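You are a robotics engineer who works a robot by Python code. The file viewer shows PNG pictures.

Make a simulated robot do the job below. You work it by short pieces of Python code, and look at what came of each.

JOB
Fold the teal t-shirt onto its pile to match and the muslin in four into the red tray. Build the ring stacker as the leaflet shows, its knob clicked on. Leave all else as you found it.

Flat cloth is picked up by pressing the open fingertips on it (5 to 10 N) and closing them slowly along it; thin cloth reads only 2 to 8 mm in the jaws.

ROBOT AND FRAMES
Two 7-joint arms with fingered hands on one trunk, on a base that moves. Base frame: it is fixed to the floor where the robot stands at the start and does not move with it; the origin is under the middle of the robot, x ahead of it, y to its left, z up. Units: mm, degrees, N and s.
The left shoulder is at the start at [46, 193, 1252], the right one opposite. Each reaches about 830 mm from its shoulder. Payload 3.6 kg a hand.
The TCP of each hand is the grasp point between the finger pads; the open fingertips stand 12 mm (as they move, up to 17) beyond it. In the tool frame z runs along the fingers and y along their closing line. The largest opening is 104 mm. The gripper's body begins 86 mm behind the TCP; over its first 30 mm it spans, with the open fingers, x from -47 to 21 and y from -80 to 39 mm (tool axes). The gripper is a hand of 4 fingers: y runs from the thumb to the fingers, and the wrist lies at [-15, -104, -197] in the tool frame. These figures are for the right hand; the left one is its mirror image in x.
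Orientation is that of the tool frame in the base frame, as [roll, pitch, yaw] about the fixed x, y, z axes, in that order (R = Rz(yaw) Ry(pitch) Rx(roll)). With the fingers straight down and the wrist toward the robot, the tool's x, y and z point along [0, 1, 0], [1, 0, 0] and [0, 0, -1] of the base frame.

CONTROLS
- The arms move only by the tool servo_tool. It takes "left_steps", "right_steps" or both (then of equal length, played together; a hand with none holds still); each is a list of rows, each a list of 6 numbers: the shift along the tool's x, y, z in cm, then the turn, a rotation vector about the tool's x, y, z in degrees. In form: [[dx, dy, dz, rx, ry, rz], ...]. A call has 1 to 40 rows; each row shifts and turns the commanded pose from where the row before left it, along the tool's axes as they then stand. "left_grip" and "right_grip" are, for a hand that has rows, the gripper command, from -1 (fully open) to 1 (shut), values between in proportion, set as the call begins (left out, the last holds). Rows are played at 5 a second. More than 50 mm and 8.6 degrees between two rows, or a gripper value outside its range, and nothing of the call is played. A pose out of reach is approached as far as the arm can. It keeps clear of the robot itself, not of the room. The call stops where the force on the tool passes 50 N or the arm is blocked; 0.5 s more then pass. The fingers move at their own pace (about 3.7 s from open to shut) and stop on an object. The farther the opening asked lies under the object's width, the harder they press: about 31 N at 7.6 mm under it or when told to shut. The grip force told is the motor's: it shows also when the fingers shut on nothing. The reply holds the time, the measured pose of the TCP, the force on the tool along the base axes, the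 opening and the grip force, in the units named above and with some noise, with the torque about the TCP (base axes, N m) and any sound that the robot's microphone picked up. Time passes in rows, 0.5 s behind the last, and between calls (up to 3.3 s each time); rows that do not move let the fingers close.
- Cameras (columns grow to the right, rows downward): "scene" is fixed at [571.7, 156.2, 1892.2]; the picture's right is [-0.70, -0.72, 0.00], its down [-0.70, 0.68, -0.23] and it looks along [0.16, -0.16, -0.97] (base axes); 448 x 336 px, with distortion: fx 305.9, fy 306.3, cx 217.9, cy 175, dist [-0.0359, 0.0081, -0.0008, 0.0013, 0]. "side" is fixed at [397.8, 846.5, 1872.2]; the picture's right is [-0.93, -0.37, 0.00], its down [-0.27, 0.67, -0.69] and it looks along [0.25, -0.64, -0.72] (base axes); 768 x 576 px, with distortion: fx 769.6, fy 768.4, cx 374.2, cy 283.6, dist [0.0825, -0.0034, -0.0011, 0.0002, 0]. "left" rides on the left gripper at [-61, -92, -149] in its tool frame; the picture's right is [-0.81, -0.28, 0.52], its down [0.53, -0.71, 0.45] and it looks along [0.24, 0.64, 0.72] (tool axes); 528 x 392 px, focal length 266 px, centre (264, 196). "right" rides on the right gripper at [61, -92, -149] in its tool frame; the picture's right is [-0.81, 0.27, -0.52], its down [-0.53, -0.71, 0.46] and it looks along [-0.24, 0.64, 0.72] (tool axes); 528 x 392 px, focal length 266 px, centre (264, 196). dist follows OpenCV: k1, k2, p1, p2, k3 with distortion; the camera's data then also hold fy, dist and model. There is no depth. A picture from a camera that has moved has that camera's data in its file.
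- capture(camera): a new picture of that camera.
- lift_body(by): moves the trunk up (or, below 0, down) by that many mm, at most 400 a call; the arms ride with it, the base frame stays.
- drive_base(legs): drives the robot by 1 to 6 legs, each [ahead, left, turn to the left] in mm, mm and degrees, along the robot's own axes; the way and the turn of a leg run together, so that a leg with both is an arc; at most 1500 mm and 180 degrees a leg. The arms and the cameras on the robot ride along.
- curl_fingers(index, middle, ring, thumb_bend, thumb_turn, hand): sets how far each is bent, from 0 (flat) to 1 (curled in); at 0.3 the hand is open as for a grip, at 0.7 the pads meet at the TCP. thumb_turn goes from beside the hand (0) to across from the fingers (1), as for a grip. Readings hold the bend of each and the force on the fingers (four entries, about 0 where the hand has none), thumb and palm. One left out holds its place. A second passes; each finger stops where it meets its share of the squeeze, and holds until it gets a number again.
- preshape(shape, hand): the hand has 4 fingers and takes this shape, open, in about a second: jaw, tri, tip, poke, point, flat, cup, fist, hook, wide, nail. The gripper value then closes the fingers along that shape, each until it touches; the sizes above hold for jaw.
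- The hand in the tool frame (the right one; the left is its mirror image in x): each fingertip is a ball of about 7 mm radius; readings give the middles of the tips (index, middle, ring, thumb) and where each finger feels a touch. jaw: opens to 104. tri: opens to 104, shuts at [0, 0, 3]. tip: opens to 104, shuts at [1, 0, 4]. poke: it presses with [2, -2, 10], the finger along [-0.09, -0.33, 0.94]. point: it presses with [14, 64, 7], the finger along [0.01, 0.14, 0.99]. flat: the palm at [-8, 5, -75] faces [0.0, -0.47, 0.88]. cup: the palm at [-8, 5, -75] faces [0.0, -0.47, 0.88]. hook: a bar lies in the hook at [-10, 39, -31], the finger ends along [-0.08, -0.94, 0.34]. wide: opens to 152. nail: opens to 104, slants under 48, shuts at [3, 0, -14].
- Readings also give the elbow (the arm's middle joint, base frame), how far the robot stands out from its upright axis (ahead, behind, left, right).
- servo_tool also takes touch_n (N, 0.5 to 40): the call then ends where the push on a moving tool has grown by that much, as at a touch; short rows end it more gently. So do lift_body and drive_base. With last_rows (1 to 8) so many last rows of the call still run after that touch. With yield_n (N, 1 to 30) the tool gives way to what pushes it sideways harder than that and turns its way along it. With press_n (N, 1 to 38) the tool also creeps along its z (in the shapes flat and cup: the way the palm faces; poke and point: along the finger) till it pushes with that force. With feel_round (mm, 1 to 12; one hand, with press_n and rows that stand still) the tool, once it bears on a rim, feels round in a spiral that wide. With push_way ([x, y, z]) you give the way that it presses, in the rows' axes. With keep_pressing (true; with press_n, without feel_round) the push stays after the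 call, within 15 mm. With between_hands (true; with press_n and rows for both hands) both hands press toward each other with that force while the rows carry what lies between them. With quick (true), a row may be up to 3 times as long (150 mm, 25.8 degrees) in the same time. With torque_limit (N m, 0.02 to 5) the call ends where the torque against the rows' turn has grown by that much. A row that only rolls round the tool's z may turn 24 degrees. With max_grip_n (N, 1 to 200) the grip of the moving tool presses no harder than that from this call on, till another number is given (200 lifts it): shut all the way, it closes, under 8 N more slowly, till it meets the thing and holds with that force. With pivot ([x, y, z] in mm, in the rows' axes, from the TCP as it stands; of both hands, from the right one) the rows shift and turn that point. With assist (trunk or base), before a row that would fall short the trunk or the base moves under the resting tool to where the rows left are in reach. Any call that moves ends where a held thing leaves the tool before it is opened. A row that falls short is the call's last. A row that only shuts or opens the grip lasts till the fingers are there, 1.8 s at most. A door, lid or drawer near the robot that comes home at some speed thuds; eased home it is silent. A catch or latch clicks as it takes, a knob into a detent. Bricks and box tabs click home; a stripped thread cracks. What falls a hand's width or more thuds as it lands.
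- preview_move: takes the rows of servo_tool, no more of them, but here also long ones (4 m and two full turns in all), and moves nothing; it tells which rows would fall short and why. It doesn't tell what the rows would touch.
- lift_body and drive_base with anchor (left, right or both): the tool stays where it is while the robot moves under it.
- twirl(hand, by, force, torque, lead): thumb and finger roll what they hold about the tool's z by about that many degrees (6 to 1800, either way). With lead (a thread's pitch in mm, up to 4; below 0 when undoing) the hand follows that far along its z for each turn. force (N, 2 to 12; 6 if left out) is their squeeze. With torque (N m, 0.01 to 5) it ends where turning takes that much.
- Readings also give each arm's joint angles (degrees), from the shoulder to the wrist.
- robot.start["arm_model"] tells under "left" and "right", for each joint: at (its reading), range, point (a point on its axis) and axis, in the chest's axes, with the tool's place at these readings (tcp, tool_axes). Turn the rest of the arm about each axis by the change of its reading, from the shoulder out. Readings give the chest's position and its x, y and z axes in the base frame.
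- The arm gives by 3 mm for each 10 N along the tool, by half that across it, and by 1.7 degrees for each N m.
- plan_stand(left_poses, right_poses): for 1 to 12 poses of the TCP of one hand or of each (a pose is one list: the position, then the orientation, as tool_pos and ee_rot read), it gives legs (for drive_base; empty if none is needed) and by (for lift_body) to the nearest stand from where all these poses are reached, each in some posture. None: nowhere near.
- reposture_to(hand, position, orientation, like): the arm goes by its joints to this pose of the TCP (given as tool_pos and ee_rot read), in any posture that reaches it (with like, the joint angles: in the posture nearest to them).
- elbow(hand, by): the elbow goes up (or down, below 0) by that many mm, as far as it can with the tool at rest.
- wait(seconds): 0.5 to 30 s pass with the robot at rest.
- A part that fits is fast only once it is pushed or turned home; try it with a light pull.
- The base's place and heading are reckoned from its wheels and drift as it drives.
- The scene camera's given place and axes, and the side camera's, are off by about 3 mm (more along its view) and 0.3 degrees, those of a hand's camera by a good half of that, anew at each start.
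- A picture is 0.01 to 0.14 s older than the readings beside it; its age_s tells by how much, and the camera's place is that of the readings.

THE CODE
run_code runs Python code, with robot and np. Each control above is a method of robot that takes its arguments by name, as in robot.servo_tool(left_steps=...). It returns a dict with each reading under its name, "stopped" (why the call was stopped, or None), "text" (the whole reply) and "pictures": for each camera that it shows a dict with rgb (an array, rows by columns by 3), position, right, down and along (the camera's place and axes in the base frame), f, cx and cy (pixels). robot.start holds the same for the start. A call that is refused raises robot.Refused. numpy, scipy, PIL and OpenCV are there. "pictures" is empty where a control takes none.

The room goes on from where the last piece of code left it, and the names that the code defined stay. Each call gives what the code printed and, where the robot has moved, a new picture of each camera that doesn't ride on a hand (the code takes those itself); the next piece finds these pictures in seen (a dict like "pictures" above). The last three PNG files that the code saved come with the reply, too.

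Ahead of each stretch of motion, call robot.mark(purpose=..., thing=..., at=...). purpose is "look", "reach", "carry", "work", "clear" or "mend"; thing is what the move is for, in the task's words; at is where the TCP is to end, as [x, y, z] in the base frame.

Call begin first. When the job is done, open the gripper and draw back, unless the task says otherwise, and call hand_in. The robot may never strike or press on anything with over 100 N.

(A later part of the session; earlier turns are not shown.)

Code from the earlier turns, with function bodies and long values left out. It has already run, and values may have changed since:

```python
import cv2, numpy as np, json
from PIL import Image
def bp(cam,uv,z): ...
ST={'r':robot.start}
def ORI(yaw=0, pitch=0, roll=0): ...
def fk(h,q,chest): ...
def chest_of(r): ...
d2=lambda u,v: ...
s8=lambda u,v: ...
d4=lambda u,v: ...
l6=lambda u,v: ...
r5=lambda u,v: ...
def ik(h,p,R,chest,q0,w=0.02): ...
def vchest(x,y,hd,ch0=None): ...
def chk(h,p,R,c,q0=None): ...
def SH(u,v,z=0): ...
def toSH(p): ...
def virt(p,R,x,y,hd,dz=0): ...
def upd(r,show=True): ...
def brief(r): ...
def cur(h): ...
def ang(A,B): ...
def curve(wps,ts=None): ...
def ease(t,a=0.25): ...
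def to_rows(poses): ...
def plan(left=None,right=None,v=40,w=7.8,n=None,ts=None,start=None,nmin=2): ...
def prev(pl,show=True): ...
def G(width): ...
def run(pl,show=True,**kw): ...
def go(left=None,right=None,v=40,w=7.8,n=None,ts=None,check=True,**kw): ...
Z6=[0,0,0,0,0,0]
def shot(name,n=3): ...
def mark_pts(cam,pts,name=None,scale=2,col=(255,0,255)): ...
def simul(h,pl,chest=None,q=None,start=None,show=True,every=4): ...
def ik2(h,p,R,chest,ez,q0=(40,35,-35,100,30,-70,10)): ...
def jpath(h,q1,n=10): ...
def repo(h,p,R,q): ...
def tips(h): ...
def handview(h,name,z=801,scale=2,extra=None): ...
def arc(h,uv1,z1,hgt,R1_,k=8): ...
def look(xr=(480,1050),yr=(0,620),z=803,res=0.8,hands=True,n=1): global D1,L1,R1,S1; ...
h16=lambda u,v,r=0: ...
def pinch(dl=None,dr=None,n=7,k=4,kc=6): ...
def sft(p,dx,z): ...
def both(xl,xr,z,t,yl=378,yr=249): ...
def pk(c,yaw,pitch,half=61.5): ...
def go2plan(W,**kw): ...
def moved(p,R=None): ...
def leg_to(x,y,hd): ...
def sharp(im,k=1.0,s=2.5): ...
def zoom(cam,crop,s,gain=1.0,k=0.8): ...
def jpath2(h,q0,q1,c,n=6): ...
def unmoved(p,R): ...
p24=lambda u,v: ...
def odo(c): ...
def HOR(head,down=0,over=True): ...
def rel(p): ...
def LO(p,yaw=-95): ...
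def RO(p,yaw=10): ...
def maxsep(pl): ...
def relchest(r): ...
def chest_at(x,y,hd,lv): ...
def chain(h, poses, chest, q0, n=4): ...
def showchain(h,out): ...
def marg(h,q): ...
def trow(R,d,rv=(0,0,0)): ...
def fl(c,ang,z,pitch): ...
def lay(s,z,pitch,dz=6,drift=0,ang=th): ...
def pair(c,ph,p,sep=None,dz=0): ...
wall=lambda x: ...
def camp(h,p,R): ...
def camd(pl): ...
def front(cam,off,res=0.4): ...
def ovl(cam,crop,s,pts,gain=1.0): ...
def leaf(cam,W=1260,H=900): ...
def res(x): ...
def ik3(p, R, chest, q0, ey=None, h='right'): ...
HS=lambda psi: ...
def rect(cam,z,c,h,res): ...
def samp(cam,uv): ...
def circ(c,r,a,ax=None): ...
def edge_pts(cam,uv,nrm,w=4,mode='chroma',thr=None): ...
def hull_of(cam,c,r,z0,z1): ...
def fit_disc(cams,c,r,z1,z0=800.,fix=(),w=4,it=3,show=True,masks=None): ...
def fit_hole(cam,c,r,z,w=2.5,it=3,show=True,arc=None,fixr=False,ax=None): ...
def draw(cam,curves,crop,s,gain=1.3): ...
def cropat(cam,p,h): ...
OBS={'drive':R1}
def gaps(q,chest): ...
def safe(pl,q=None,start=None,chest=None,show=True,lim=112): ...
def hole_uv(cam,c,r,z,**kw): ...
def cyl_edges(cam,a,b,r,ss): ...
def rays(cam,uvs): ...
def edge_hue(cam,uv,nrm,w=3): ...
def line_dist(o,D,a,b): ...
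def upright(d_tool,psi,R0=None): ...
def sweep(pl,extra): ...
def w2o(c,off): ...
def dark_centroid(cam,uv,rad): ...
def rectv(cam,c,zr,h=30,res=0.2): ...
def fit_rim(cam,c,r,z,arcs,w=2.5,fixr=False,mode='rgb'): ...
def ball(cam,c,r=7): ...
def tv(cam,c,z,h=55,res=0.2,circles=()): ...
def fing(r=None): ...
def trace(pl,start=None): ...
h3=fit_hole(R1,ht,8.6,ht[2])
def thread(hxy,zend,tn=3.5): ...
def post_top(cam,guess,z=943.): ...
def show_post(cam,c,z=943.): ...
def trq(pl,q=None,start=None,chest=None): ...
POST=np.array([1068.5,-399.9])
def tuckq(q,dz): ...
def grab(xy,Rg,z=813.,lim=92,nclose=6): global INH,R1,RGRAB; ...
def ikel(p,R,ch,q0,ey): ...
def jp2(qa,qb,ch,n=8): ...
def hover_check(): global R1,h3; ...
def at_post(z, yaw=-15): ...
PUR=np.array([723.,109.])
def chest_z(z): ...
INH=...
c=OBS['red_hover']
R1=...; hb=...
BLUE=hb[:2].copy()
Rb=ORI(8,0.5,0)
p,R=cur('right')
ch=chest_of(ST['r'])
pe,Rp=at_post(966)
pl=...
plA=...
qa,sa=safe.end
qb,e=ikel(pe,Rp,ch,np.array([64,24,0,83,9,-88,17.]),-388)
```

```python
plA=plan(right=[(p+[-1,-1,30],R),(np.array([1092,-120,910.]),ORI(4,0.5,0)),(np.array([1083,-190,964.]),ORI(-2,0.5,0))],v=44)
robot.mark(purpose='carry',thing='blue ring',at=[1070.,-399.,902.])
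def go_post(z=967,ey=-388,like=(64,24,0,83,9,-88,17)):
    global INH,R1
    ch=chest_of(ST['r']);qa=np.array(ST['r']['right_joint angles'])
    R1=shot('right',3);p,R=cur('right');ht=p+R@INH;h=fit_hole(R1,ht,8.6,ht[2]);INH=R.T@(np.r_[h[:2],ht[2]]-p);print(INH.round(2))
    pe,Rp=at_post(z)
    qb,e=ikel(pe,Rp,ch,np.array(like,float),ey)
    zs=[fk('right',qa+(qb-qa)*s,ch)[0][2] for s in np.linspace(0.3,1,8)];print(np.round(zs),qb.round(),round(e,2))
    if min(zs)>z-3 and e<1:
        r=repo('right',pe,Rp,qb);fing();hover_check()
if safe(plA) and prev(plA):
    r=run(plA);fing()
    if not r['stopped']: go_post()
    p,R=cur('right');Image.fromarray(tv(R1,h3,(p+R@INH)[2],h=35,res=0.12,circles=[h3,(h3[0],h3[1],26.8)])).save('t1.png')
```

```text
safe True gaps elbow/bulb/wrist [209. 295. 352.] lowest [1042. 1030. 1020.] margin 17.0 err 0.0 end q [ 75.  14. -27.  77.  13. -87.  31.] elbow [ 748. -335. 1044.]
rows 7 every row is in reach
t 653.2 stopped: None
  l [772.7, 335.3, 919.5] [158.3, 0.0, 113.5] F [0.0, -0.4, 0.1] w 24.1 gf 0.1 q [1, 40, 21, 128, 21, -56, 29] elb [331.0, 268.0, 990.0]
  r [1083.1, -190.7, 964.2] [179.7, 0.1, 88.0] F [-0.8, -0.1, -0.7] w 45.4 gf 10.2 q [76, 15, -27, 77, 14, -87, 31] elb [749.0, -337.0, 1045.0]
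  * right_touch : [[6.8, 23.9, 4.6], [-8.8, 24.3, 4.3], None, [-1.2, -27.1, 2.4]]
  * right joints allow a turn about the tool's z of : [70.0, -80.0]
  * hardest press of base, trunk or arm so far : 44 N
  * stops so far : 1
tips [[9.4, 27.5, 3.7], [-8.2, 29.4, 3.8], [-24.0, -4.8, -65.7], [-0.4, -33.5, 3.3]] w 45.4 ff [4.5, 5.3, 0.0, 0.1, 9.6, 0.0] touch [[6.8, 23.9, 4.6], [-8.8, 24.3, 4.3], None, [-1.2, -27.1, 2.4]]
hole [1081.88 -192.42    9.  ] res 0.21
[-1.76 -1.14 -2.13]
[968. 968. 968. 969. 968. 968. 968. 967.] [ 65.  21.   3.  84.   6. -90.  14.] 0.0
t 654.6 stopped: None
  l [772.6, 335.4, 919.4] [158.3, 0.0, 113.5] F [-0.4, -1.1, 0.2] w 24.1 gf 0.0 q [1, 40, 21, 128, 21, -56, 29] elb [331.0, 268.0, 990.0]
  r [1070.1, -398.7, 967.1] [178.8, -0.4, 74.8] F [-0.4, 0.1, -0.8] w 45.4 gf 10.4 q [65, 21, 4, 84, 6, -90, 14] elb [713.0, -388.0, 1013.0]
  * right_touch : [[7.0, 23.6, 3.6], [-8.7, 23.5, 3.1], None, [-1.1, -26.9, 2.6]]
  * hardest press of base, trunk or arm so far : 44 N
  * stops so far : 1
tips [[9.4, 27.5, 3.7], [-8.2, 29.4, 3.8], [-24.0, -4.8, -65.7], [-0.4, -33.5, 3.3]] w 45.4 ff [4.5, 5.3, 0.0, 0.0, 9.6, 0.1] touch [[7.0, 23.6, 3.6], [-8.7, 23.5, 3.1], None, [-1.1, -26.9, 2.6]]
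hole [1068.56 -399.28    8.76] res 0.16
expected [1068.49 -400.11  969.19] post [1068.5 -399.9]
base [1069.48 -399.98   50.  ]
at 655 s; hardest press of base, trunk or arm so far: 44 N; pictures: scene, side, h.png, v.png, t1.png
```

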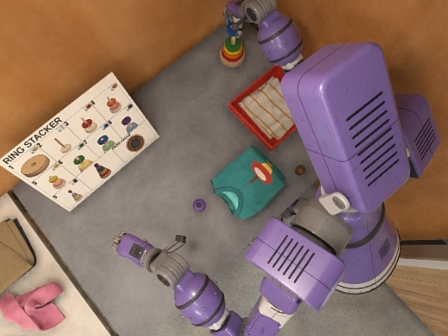

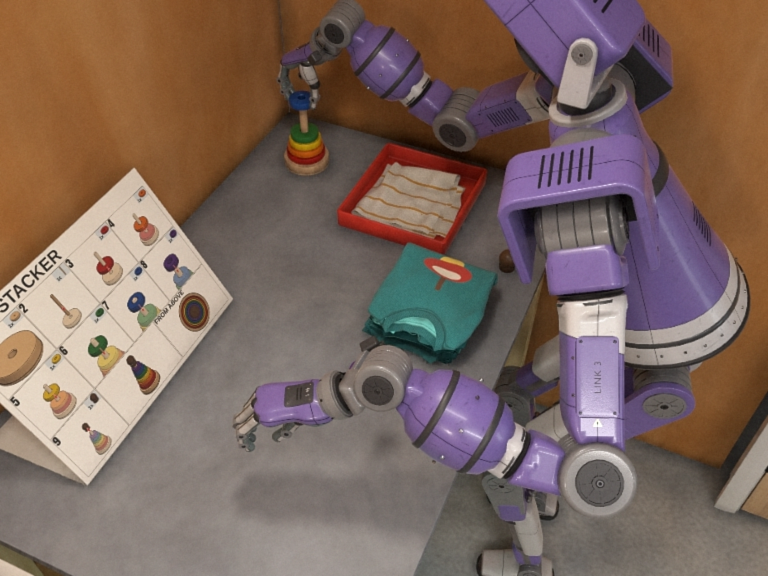

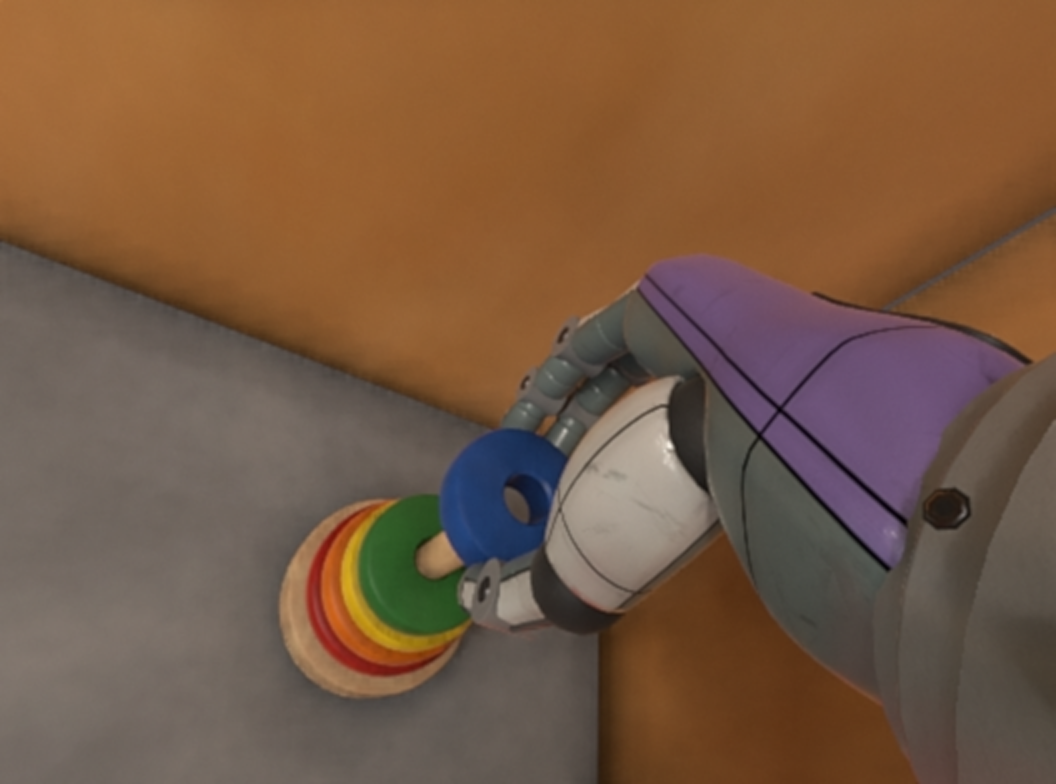

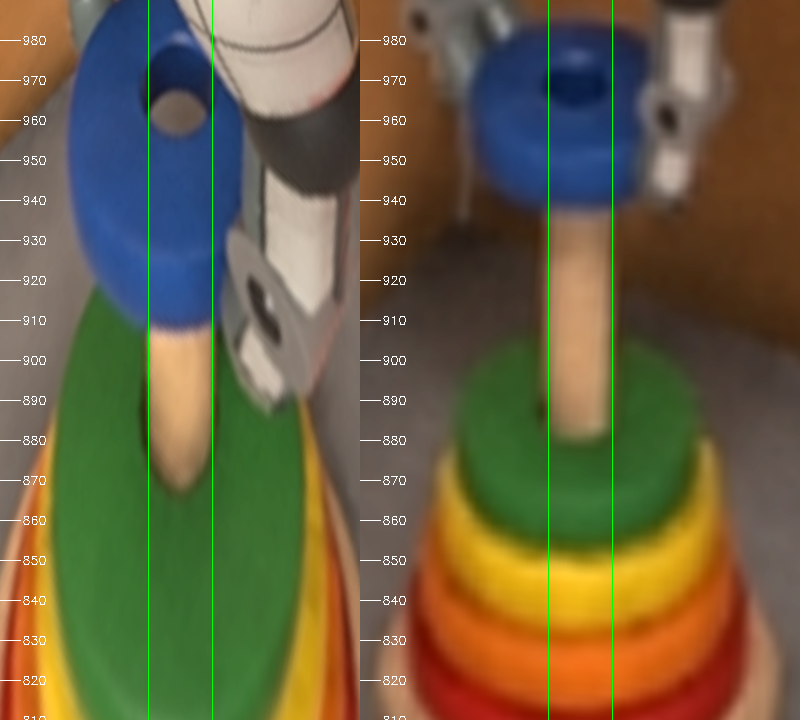

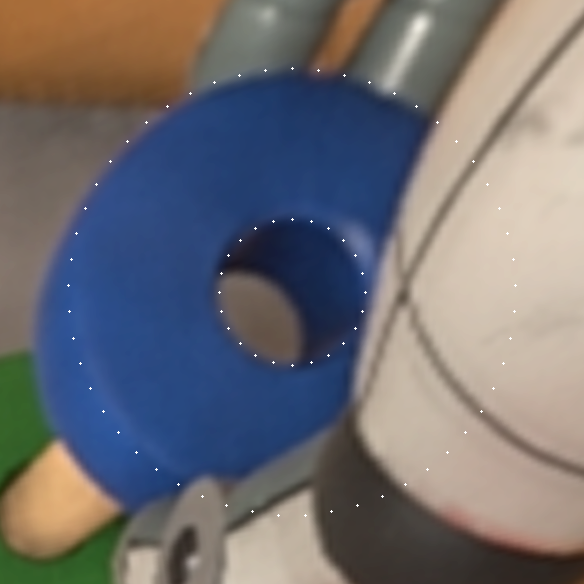

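```python
r=thread(h3[:2],902.3,tn=3.0)
R1=shot('right',3)
Image.fromarray(cv2.resize(R1['rgb'],None,fx=2,fy=2,interpolation=cv2.INTER_CUBIC)).save('h.png')
for cz in (1314,1290):
  ch=chest_z(cz);print('chest',cz)
  for yaw in (30,45,60):
      o=[];q=np.array([40,0,-55,80,0,-70,20.])
      for z in (813,865):
        q,e=ik('right',np.r_[PUR,z],ORI(yaw,0.5,0),ch,q);g=gaps(q,ch)
        o.append(f"z{z} e{e:.0f} q{q.round().astype(int)} el{g[3].round().astype(int)} bulb{g[4].round().astype(int)}")
      print('  pur',yaw,' | '.join(o))
KN=fit=None
```

```text
safe True gaps elbow/bulb/wrist [154. 161. 166.] lowest [ 990. 1054. 1097.] margin 26.0 err 0.0 end q [ 59.  20.   4.  81.   5. -80.  15.] elbow [ 692. -386.  990.]
t 658.2 stopped: None
  l [772.7, 335.2, 919.5] [158.2, 0.0, 113.5] F [-0.3, -0.8, 0.2] w 24.1 gf 0.1 q [1, 40, 21, 128, 21, -56, 29] elb [331.0, 268.0, 990.0]
  r [1069.5, -399.4, 901.6] [179.1, 0.0, 74.9] F [-0.5, -0.2, -0.3] w 44.6 gf 10.0 q [59, 20, 4, 81, 5, -81, 15] elb [692.0, -386.0, 991.0]
  * right_touch : [[6.8, 23.8, 4.0], [-7.8, 23.6, 4.5], None, [-0.4, -28.0, 3.5]]
  * right joints allow a turn about the tool's z of : [90.0, -80.0]
  * hardest press of base, trunk or arm so far : 44 N
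  * stops so far : 1
tips [[9.4, 27.5, 3.7], [-8.2, 29.4, 3.8], [-25.0, -4.0, -65.8], [1.3, -33.5, 3.1]] w 44.6 ff [5.0, 5.1, 0.0, 0.0, 9.6, 0.1] touch [[6.8, 23.8, 4.0], [-7.8, 23.6, 4.5], None, [-0.4, -28.0, 3.5]]
chest 1314
  pur 30 z813 e0 q[ 25 -10 -59  74 -15 -63  43] el[ 525 -223 1028] bulb[ 593  -63 1017] | z865 e0 q[ 26 -10 -58  84 -13 -73  40] el[ 530 -223 1029] bulb[ 595  -63 1048]
  pur 45 z813 e0 q[ 28  -6 -60  76  -2 -58  27] el[ 543 -241 1028] bulb[ 612  -82 1017] | z865 e0 q[ 29  -6 -59  86   0 -67  26] el[ 550 -243 1031] bulb[ 615  -83 1049]
  pur 60 z813 e0 q[ 32  -3 -62  75  14 -53  10] el[ 567 -254 1036] bulb[ 637  -96 1020] | z865 e0 q[ 34  -2 -60  85  15 -63  12] el[ 576 -259 1040] bulb[ 640  -98 1053]
chest 1290
  pur 30 z813 e0 q[ 28 -10 -59  83 -16 -69  42] el[ 531 -225  995] bulb[ 596  -64 1004] | z865 e0 q[ 29 -10 -58  91 -15 -79  38] el[ 536 -221  999] bulb[ 598  -62 1036]
  pur 45 z813 e0 q[ 31  -5 -59  85  -4 -64  27] el[ 550 -245  996] bulb[ 615  -84 1004] | z865 e0 q[ 33  -6 -58  93  -2 -74  25] el[ 558 -241 1000] bulb[ 619  -82 1037]
  pur 60 z813 e0 q[ 36  -2 -61  84  11 -60  12] el[ 576 -260 1003] bulb[ 640  -98 1007] | z865 e0 q[ 38  -2 -60  93  13 -69  13] el[ 587 -258 1008] bulb[ 645  -97 1040]
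at 658 s; hardest press of base, trunk or arm so far: 44 N; pictures: scene, side, h.png
```

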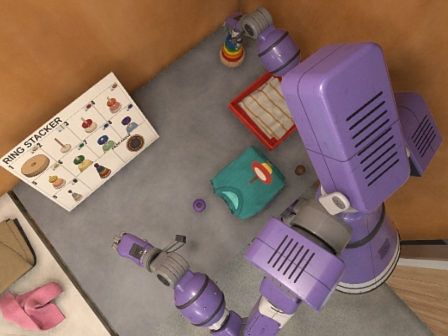

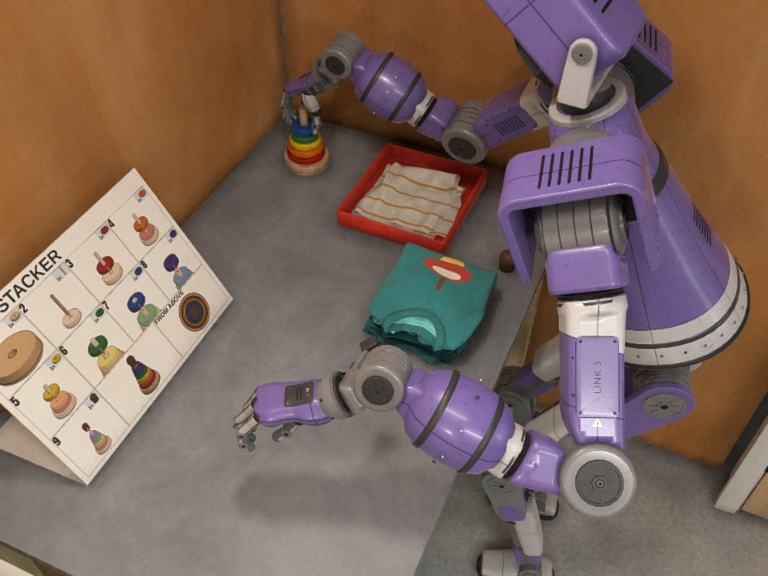

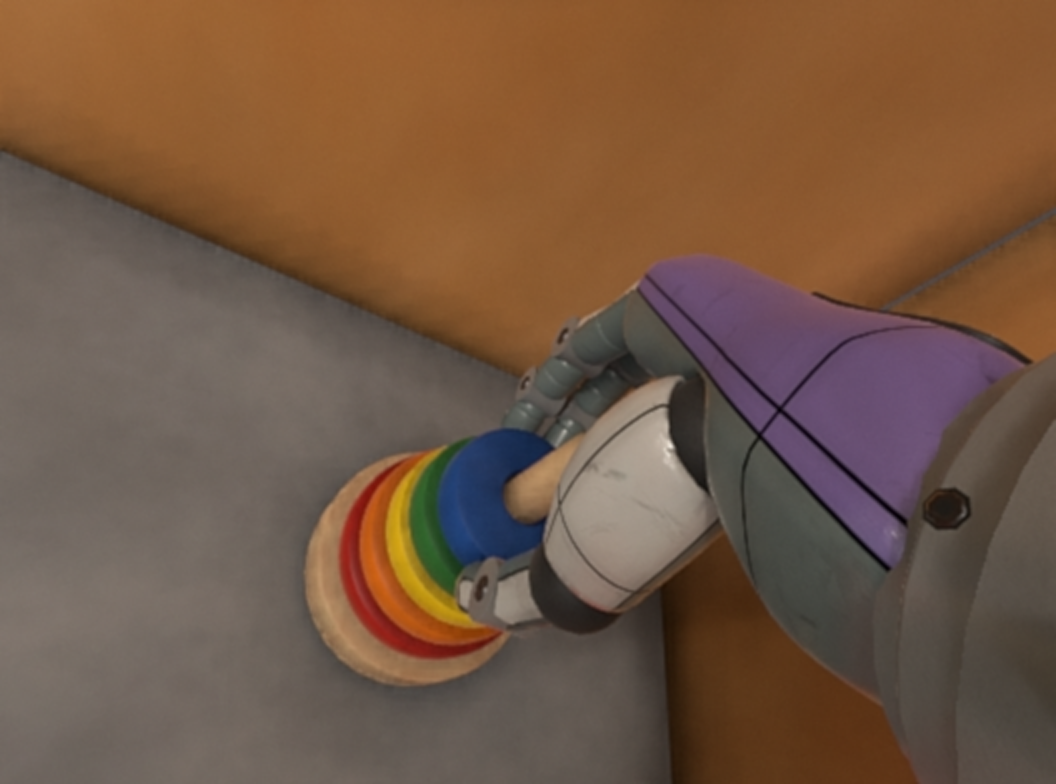

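```python
robot.mark(purpose='clear',thing='blue ring',at=[1069.5,-399.4,990.])
r=run({'right_steps':[Z6]*2},right_grip=G(70));fing()
if r['right_gripper_width']>60:
    r=upd(robot.lift_body(by=89));print(r['chest position'],r['trunk travel left (down, up)'])
    R1=shot('right',3);OBS['after_blue']=R1;print('top',post_top(R1,POST).round(2))
    p,R=cur('right');Rq=ORI(30,0.5,0)
    plA=plan(right=[(np.array([960,-240,988.]),ORI(0,0.5,0)),(np.array([815,10,945.]),ORI(22,0.5,0)),(np.r_[PUR+[8,0],866],Rq)],v=44)
    trq(plA)
    robot.mark(purpose='reach',thing='purple ring',at=[723.,109.,813.6])
    if not r['stopped'] and p[2]>975 and safe(plA) and prev(plA):
        r=run(plA)
        R1=shot('right',3);OBS['pur_hover']=R1
        Image.fromarray(cv2.resize(R1['rgb'],None,fx=2,fy=2,interpolation=cv2.INTER_CUBIC)).save('h.png')
        hp=fit_hole(R1,PUR,8.6,816)
        Image.fromarray(tv(R1,hp,816,circles=[hp,(hp[0],hp[1],23)])).save('t1.png')
```

```text
t 659.7 stopped: None
  l [772.7, 335.3, 919.6] [158.2, 0.0, 113.5] F [-0.4, -1.0, 0.5] w 24.1 gf 0.0 q [1, 40, 21, 128, 21, -56, 29] elb [331.0, 268.0, 990.0]
  r [1069.5, -399.4, 902.0] [179.1, 0.0, 74.9] F [-0.5, -0.2, -0.1] w 70.2 gf 0.1 q [59, 20, 4, 81, 5, -81, 15] elb [693.0, -386.0, 990.9]
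  * left_mean force : [-0.29, -1.0, 0.26]
  * right_mean force : [-0.51, -0.33, -0.26]
  * right joints allow a turn about the tool's z of : [90.0, -80.0]
  * hardest press of base, trunk or arm so far : 44 N
  * stops so far : 1
tips [[8.5, 41.7, 4.2], [-9.4, 42.1, 4.0], [-25.1, -6.8, -56.4], [0.4, -44.7, 3.0]] w 70.2 ff [0.1, 0.0, 0.0, 0.0, 0.1, 0.0] touch [[6.8, 23.8, 4.0], [-7.8, 23.6, 4.5], None, [-0.4, -28.0, 3.5]]
t 661.4 stopped: None
  l [772.0, 335.0, 1005.6] [158.3, -0.3, 113.4] F [-0.4, -0.5, 0.6] w 24.1 gf 0.0 q [0, 34, 15, 118, 20, -58, 20] elb [339.0, 242.0, 1056.0]
  r [1068.7, -398.9, 987.1] [179.3, -0.1, 75.0] F [-0.6, -0.3, -0.7] w 70.4 gf 0.1 q [53, 17, 2, 60, 2, -71, 14] elb [679.0, -373.0, 1124.0]
  * hardest press of base, trunk or arm so far : 44 N
  * stops so far : 1
[383.5, -131.1, 1313.5] [-533.0, 3.0]
top [1068.92 -400.6     7.13]
[1066. -395.  987.] e 0.0 q [ 53.  17.   2.  62.   2. -71.  14.] el [ 676. -372. 1121.] g [169. 169. 169.]
[1059. -385.  987.] e 0.0 q [ 51.  16.   2.  65.   2. -73.  14.] el [ 671. -370. 1113.] g [171. 175. 178.]
[1046. -368.  988.] e 0.0 q [ 48.  15.   1.  71.   3. -75.  14.] el [ 661. -366. 1101.] g [174. 184. 191.]
[1029. -343.  988.] e 0.0 q [ 45.  14.   0.  77.   3. -78.  14.] el [ 649. -360. 1088.] g [180. 198. 211.]
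[1007. -312.  988.] e 0.0 q [ 41.  12.  -1.  84.   2. -82.  14.] el [ 635. -351. 1073.] g [188. 217. 236.]
[ 984. -277.  988.] e 0.0 q [ 38.  10.  -4.  91.   2. -85.  15.] el [ 621. -340. 1061.] g [198. 237. 264.]
[ 961. -241.  988.] e 0.0 q [ 36.   8.  -7.  96.   1. -87.  15.] el [ 608. -329. 1051.] g [209. 259. 292.]
[ 939. -205.  987.] e 0.0 q [ 33.   5. -10. 100.  -1. -89.  16.] el [ 597. -316. 1044.] g [221. 282. 322.]
[ 918. -167.  984.] e 0.0 q [ 32.   3. -14. 102.  -2. -89.  16.] el [ 586. -301. 1038.] g [235. 306. 353.]
[ 897. -129.  978.] e 0.0 q [ 30.  -0. -18. 104.  -4. -89.  17.] el [ 575. -286. 1034.] g [250. 331. 384.]
[877. -91. 972.] e 0.0 q [ 29.  -3. -22. 104.  -6. -89.  18.] el [ 565. -271. 1031.] g [264. 355. 416.]
[856. -55. 963.] e 0.0 q [ 27.  -5. -27. 103.  -8. -87.  19.] el [ 555. -257. 1029.] g [278. 379. 446.]
[835. -20. 954.] e 0.0 q [ 26.  -8. -31. 101. -10. -86.  20.] el [ 545. -244. 1028.] g [291. 401. 475.]
[813.  12. 944.] e 0.0 q [ 25. -10. -35.  99. -12. -84.  21.] el [ 534. -232. 1027.] g [302. 422. 501.]
[790.  42. 929.] e 0.0 q [ 23. -12. -39.  96. -14. -81.  23.] el [ 522. -221. 1027.] g [313. 441. 527.]
[769.  68. 909.] e 0.0 q [ 21. -13. -42.  92. -16. -77.  25.] el [ 511. -214. 1026.] g [320. 457. 548.]
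[753.  86. 891.] e 0.0 q [ 20. -15. -44.  89. -18. -74.  26.] el [ 502. -208. 1026.] g [325. 468. 564.]
[741.  99. 877.] e 0.0 q [ 19. -15. -46.  86. -19. -72.  28.] el [ 497. -203. 1026.] g [329. 476. 574.]
[733. 107. 869.] e 0.0 q [ 19. -16. -47.  84. -20. -70.  28.] el [ 494. -201. 1027.] g [332. 481. 580.]
[731. 109. 866.] e 0.0 q [ 19. -16. -47.  83. -20. -69.  29.] el [ 493. -200. 1027.] g [333. 483. 583.]
safe True gaps elbow/bulb/wrist [169. 169. 169.] lowest [1026. 1048. 1062.] margin 7.0 err 0.0 end q [ 19. -16. -47.  83. -20. -69.  29.] elbow [ 493. -200. 1027.]
rows 20 every row is in reach
t 665.7 stopped: None
  l [772.6, 335.4, 1008.9] [158.0, -0.2, 113.5] F [-0.4, -1.2, 0.3] w 24.1 gf 0.1 q [0, 34, 15, 118, 20, -58, 21] elb [340.0, 242.0, 1056.0]
  r [732.6, 108.8, 867.3] [179.3, 0.3, 119.8] F [-0.3, -0.1, -0.3] w 70.4 gf 0.1 q [44, -3, -77, 83, 2, -74, 60] elb [611.0, -244.0, 1064.0]
  * right joints allow a turn about the tool's z of : [40.0, -110.0]
  * hardest press of base, trunk or arm so far : 44 N
  * stops so far : 1
hole [721.49 108.92   6.62] res 0.2
at 666 s; hardest press of base, trunk or arm so far: 44 N; pictures: scene, side, h.png, t1.png
```

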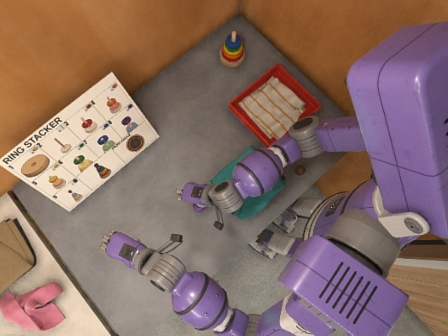

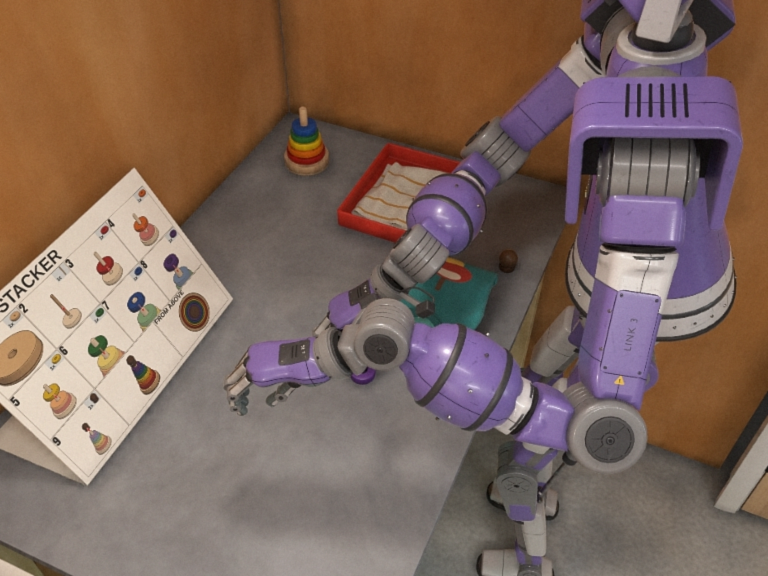

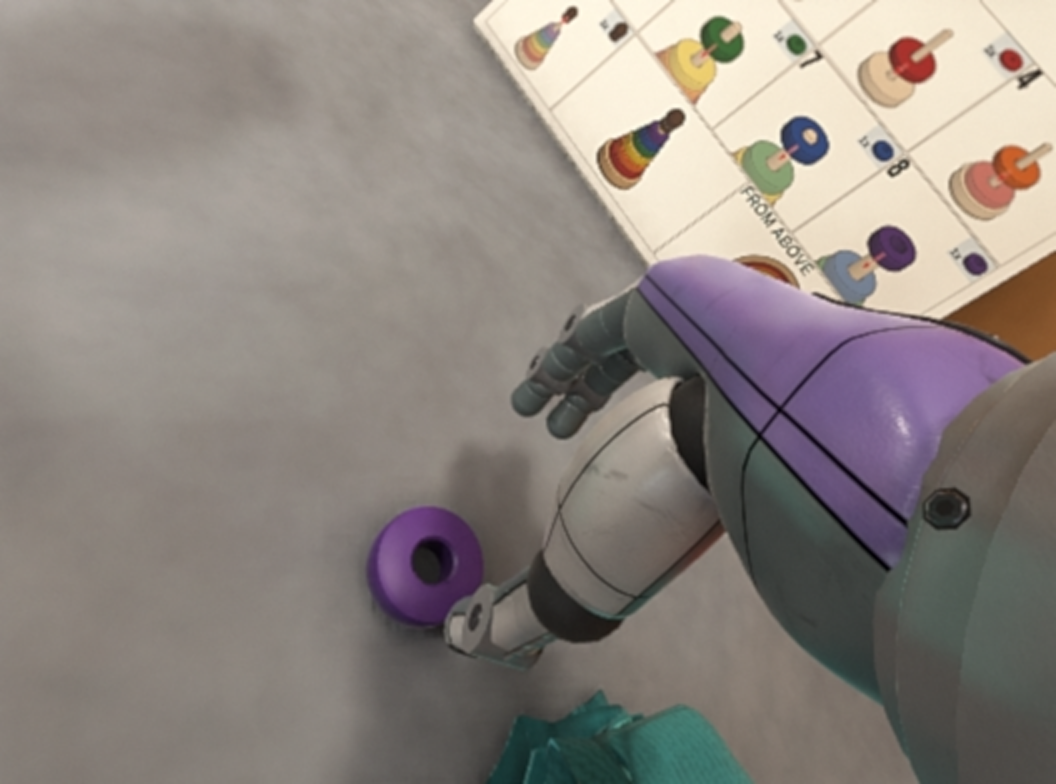

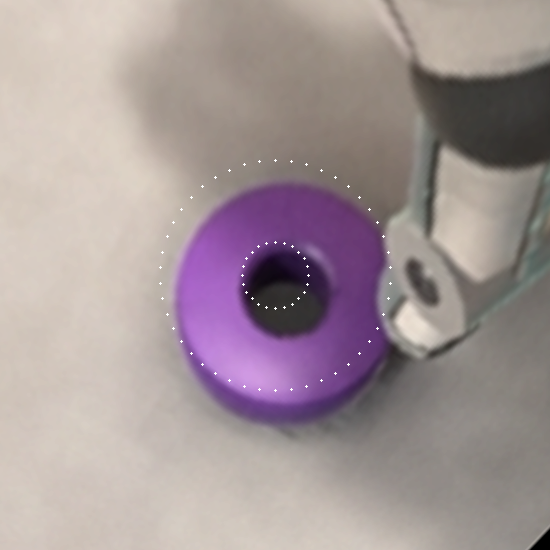

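```python
hp=fit_hole(R1,(717.5,106.7),8.6,816);PUR=hp[:2].copy()
Image.fromarray(tv(R1,hp,816,circles=[hp,(hp[0],hp[1],22.5)])).save('t1.png')
for u in ((300,346),(260,358),(342,353),(245,390)):
    print(u,[bp(R1,np.array(u,float),z).round() for z in (820,845,870)])
Rq=ORI(28,0.5,0)
print((np.array([[12,-68,-50],[-15,-68,-50],[-15,-52,5],[-47,-80,-86],[-47,0,-60]])@Rq.T+np.r_[PUR,813.6]).round())
```

```text
hole [717.65 106.75   8.84] res 0.11
(300, 346) [array([746.,  24., 820.]), array([730.,  36., 845.]), array([714.,  48., 870.])]
(260, 358) [array([712.,  43., 820.]), array([700.,  52., 845.]), array([689.,  61., 870.])]
(342, 353) [array([778., -10., 820.]), array([758.,   6., 845.]), array([738.,  22., 870.])]
(245, 390) [array([691.,  36., 820.]), array([682.,  47., 845.]), array([673.,  57., 870.])]
[[652.  85. 863.]
 [664.  61. 863.]
 [679.  69. 808.]
 [668.  27. 899.]
 [739.  65. 874.]]
at 666 s; hardest press of base, trunk or arm so far: 44 N; pictures: t1.png
```

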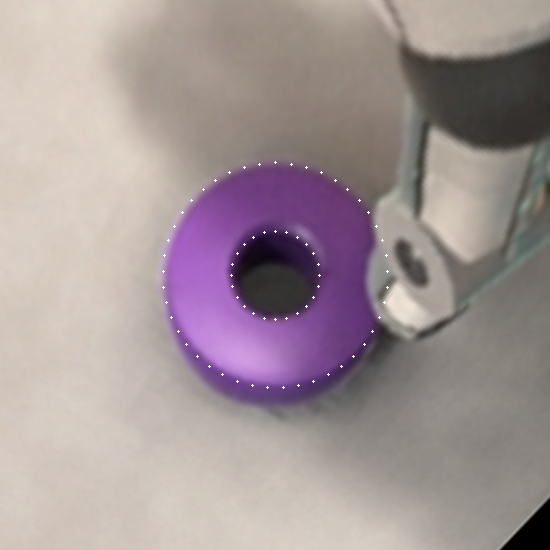

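```python
Rq=ORI(16,0.5,0)
r=grab(PUR,Rq,z=813.8,lim=112,nclose=6);OBS['pur_grab']=R1
p,R=cur('right');ch=chest_of(ST['r'])
pe,Rp=at_post(967)
plA=plan(right=[(p+[1,1,35],R),(np.array([775,85,915.]),ORI(16,0.5,0)),(np.array([900,-60,968.]),ORI(10,0.5,0))],v=44)
safe(plA);qa,sa=safe.end
qb,e=ikel(pe,Rp,ch,np.array([52,19,-2,59,4,-67,17.]),-378);jp2(qa,qb,ch)
```

```text
safe True gaps elbow/bulb/wrist [295. 469. 585.] lowest [1050. 1026. 1010.] margin 15.0 err 0.0 end q [ 38.  -8. -78.  72.  -8. -75.  74.] elbow [ 577. -220. 1050.]
rows 6 every row is in reach
t 667.3 stopped: None
  l [772.5, 335.3, 1008.7] [158.1, -0.2, 113.5] F [-0.2, -1.1, 0.1] w 24.1 gf 0.2 q [0, 34, 15, 118, 20, -58, 21] elb [340.0, 242.0, 1056.0]
  r [717.7, 106.6, 813.4] [179.3, 0.1, 106.3] F [-0.5, -0.3, -0.1] w 70.4 gf 0.0 q [45, -8, -88, 72, 0, -75, 82] elb [606.0, -221.0, 1068.0]
  * right joints allow a turn about the tool's z of : [30.0, -70.0]
  * hardest press of base, trunk or arm so far : 44 N
  * stops so far : 1
[[755.4 126.5 809.7]
 [760.8 109.4 809.9]
 [717.5  80.5 869.8]
 [674.7  94.4 809.9]]
t 670.2 stopped: None
  l [772.5, 335.3, 1008.7] [158.1, -0.2, 113.5] F [-0.3, -0.9, 0.1] w 24.1 gf 0.1 q [0, 34, 15, 118, 20, -58, 21] elb [340.0, 242.0, 1056.0]
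  r [717.5, 106.8, 814.4] [179.3, 0.1, 106.4] F [-0.5, -0.3, -0.4] w 37.3 gf 10.2 q [45, -8, -88, 72, 0, -75, 82] elb [606.0, -221.0, 1068.0]
  * left_mean force : [-0.3, -1.11, 0.09]
  * right_mean force : [-0.54, -0.29, -0.43]
  * right_touch : [[6.9, 19.1, 4.5], [-7.9, 19.7, 3.8], None, [-0.6, -24.0, 2.7]]
  * right joints allow a turn about the tool's z of : [30.0, -70.0]
  * hardest press of base, trunk or arm so far : 44 N
  * stops so far : 1
tips [[8.8, 24.3, 4.0], [-9.7, 25.3, 4.1], [-25.2, -4.6, -65.2], [-0.2, -28.9, 3.2]] w 37.3 ff [4.5, 4.8, 0.0, 0.0, 8.8, 0.0] touch [[6.9, 19.1, 4.5], [-7.9, 19.7, 3.8], None, [-0.6, -24.0, 2.7]]
hole [716.05 105.76   8.57] res 0.07
hole top in tool [-0.59 -1.67 -1.62]
safe True gaps elbow/bulb/wrist [181. 344. 453.] lowest [1070. 1038. 1018.] margin 16.0 err 0.0 end q [ 60.  20. -67.  94.  22. -81.  63.] elbow [ 690. -360. 1136.]
0.0 [900. -60. 968.] [179.   0. 100.] el [ 690. -360. 1136.]
0.12 [947. -84. 990.] [177.  -1.  97.] el [ 689. -361. 1135.]
0.25 [ 989. -117. 1008.] [175.  -1.  94.] el [ 688. -362. 1134.]
0.38 [1024. -159. 1019.] [174.  -1.  90.] el [ 687. -364. 1133.]
0.5 [1050. -205. 1024.] [173.  -1.  87.] el [ 686. -366. 1132.]
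0.62 [1069. -255. 1021.] [174.  -1.  83.] el [ 684. -369. 1130.]
0.75 [1078. -306. 1010.] [175.  -1.  80.] el [ 682. -372. 1128.]
0.88 [1078. -355.  992.] [177.  -0.  77.] el [ 680. -375. 1125.]
1.0 [1070. -400.  967.] [179.   0.  75.] el [ 677. -378. 1123.]
at 670 s; hardest press of base, trunk or arm so far: 44 N; pictures: scene, side, h.png
```

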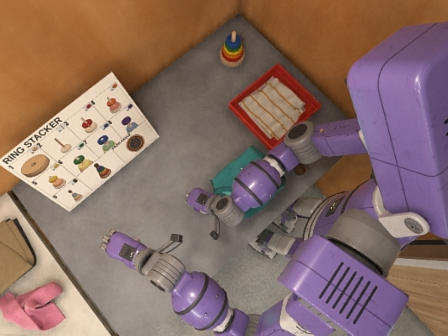

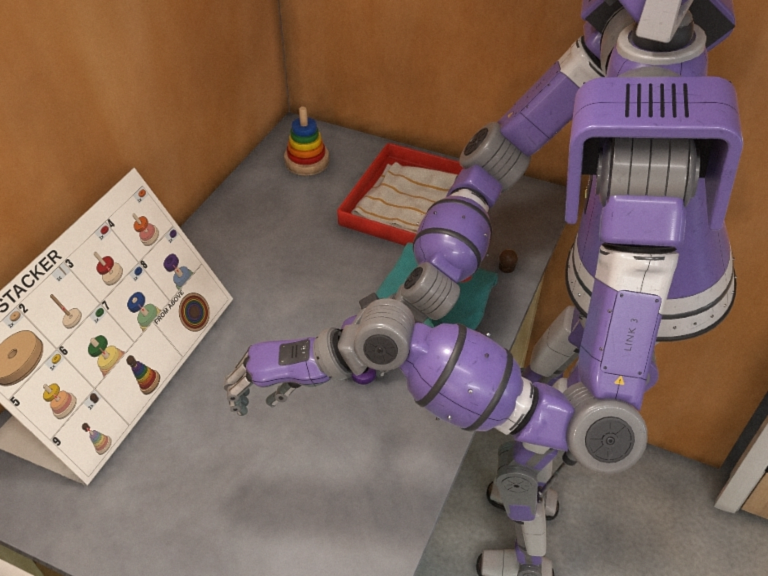

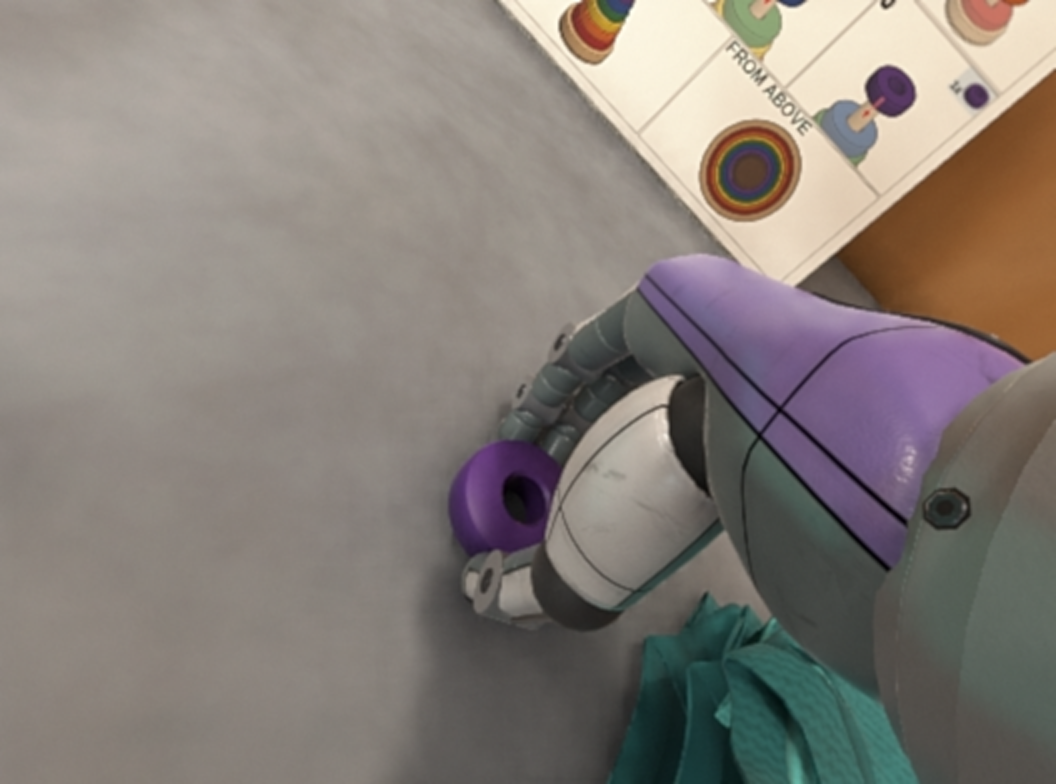

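```python
plA=plan(right=[(p+[1,1,35],R),(np.array([765,95,900.]),ORI(16,0.5,0)),(np.array([850,15,935.]),ORI(13,0.5,0))],v=44)
robot.mark(purpose='carry',thing='purple ring',at=[1070.,-400.,919.])
if safe(plA) and prev(plA):
    r=run(plA);fing()
    if not r['stopped']:
        qb,e=ikel(pe,Rp,ch,np.array([52,19,-2,59,4,-67,17.]),-378);jp2(np.array(r['right_joint angles']),qb,ch)
        go_post(967,-378,(52,19,-2,59,4,-67,17))
    p,R=cur('right');Image.fromarray(tv(R1,h3,(p+R@INH)[2],h=35,res=0.12,circles=[h3,(h3[0],h3[1],22.5)])).save('t1.png')
```

```text
safe True gaps elbow/bulb/wrist [237. 407. 520.] lowest [1070. 1040. 1020.] margin 16.0 err 0.0 end q [ 58.   9. -73.  89.  16. -82.  68.] elbow [ 679. -304. 1117.]
rows 8 every row is in reach
t 672.3 stopped: None
  l [772.5, 335.4, 1008.7] [158.0, -0.2, 113.5] F [-0.4, -1.8, 0.4] w 24.1 gf 0.1 q [0, 34, 16, 118, 20, -58, 21] elb [340.0, 242.0, 1056.0]
  r [850.4, 14.4, 934.2] [179.7, -0.3, 102.7] F [-0.5, -0.3, -0.4] w 37.3 gf 9.6 q [63, 11, -80, 89, 21, -80, 74] elb [695.0, -308.0, 1139.0]
  * right_touch : [[6.8, 19.0, 4.5], [-7.9, 20.3, 4.2], None, [-1.2, -24.0, 3.6]]
  * right joints allow a turn about the tool's z of : [80.0, -120.0]
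  * hardest press of base, trunk or arm so far : 44 N
  * stops so far : 1
tips [[8.8, 24.3, 4.0], [-9.7, 25.3, 4.1], [-24.3, -4.1, -66.4], [-0.2, -28.9, 3.2]] w 37.3 ff [4.5, 4.7, 0.1, 0.0, 8.8, 0.0] touch [[6.8, 19.0, 4.5], [-7.9, 20.3, 4.2], None, [-1.2, -24.0, 3.6]]
0.0 [850.  14. 935.] [180.  -0. 103.] el [ 695. -308. 1139.]
0.12 [905.  -6. 962.] [177.  -1. 100.] el [ 695. -315. 1138.]
0.25 [957. -40. 985.] [175.  -2.  96.] el [ 694. -322. 1136.]
0.38 [1001.  -86. 1001.] [174.  -2.  93.] el [ 692. -330. 1134.]
0.5 [1037. -142. 1010.] [174.  -2.  89.] el [ 690. -339. 1133.]
0.62 [1062. -205. 1010.] [174.  -2.  85.] el [ 688. -348. 1131.]
0.75 [1076. -271. 1003.] [175.  -1.  81.] el [ 685. -358. 1128.]
0.88 [1079. -337.  988.] [177.  -1.  78.] el [ 681. -368. 1126.]
1.0 [1070. -400.  967.] [179.   0.  75.] el [ 677. -378. 1123.]
hole [848.87  13.38   8.6 ] res 0.12
[-0.65 -1.71 -1.62]
[ 992. 1003. 1009. 1010. 1006.  998.  984.  967.] [ 53.  18.  -1.  57.   4. -67.  16.] 0.0
t 674.9 stopped: None
  l [772.5, 335.3, 1008.8] [158.0, -0.2, 113.5] F [0.0, -0.8, 0.5] w 24.1 gf 0.0 q [0, 34, 15, 118, 20, -58, 21] elb [340.0, 242.0, 1056.0]
  r [1070.4, -400.1, 967.3] [179.2, -0.1, 75.0] F [-0.3, 0.0, -0.7] w 37.3 gf 10.0 q [53, 18, -1, 58, 4, -67, 16] elb [676.0, -378.0, 1123.0]
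  * right_touch : [[7.3, 19.2, 4.1], [-8.5, 19.4, 4.5], None, [-1.0, -23.8, 3.3]]
  * hardest press of base, trunk or arm so far : 44 N
  * stops so far : 1
tips [[8.8, 24.3, 4.0], [-9.7, 25.3, 4.1], [-24.3, -4.1, -66.4], [-0.2, -28.9, 3.2]] w 37.3 ff [4.5, 4.6, 0.1, 0.0, 8.9, 0.1] touch [[7.3, 19.2, 4.1], [-8.5, 19.4, 4.5], None, [-1.0, -23.8, 3.3]]
hole [1068.58 -400.08    8.59] res 0.08
expected [1068.56 -400.28  968.89] post [1068.5 -399.9]
base [1069.67 -399.7    50.  ]
at 675 s; hardest press of base, trunk or arm so far: 44 N; pictures: scene, side, h.png, v.png, t1.png
```

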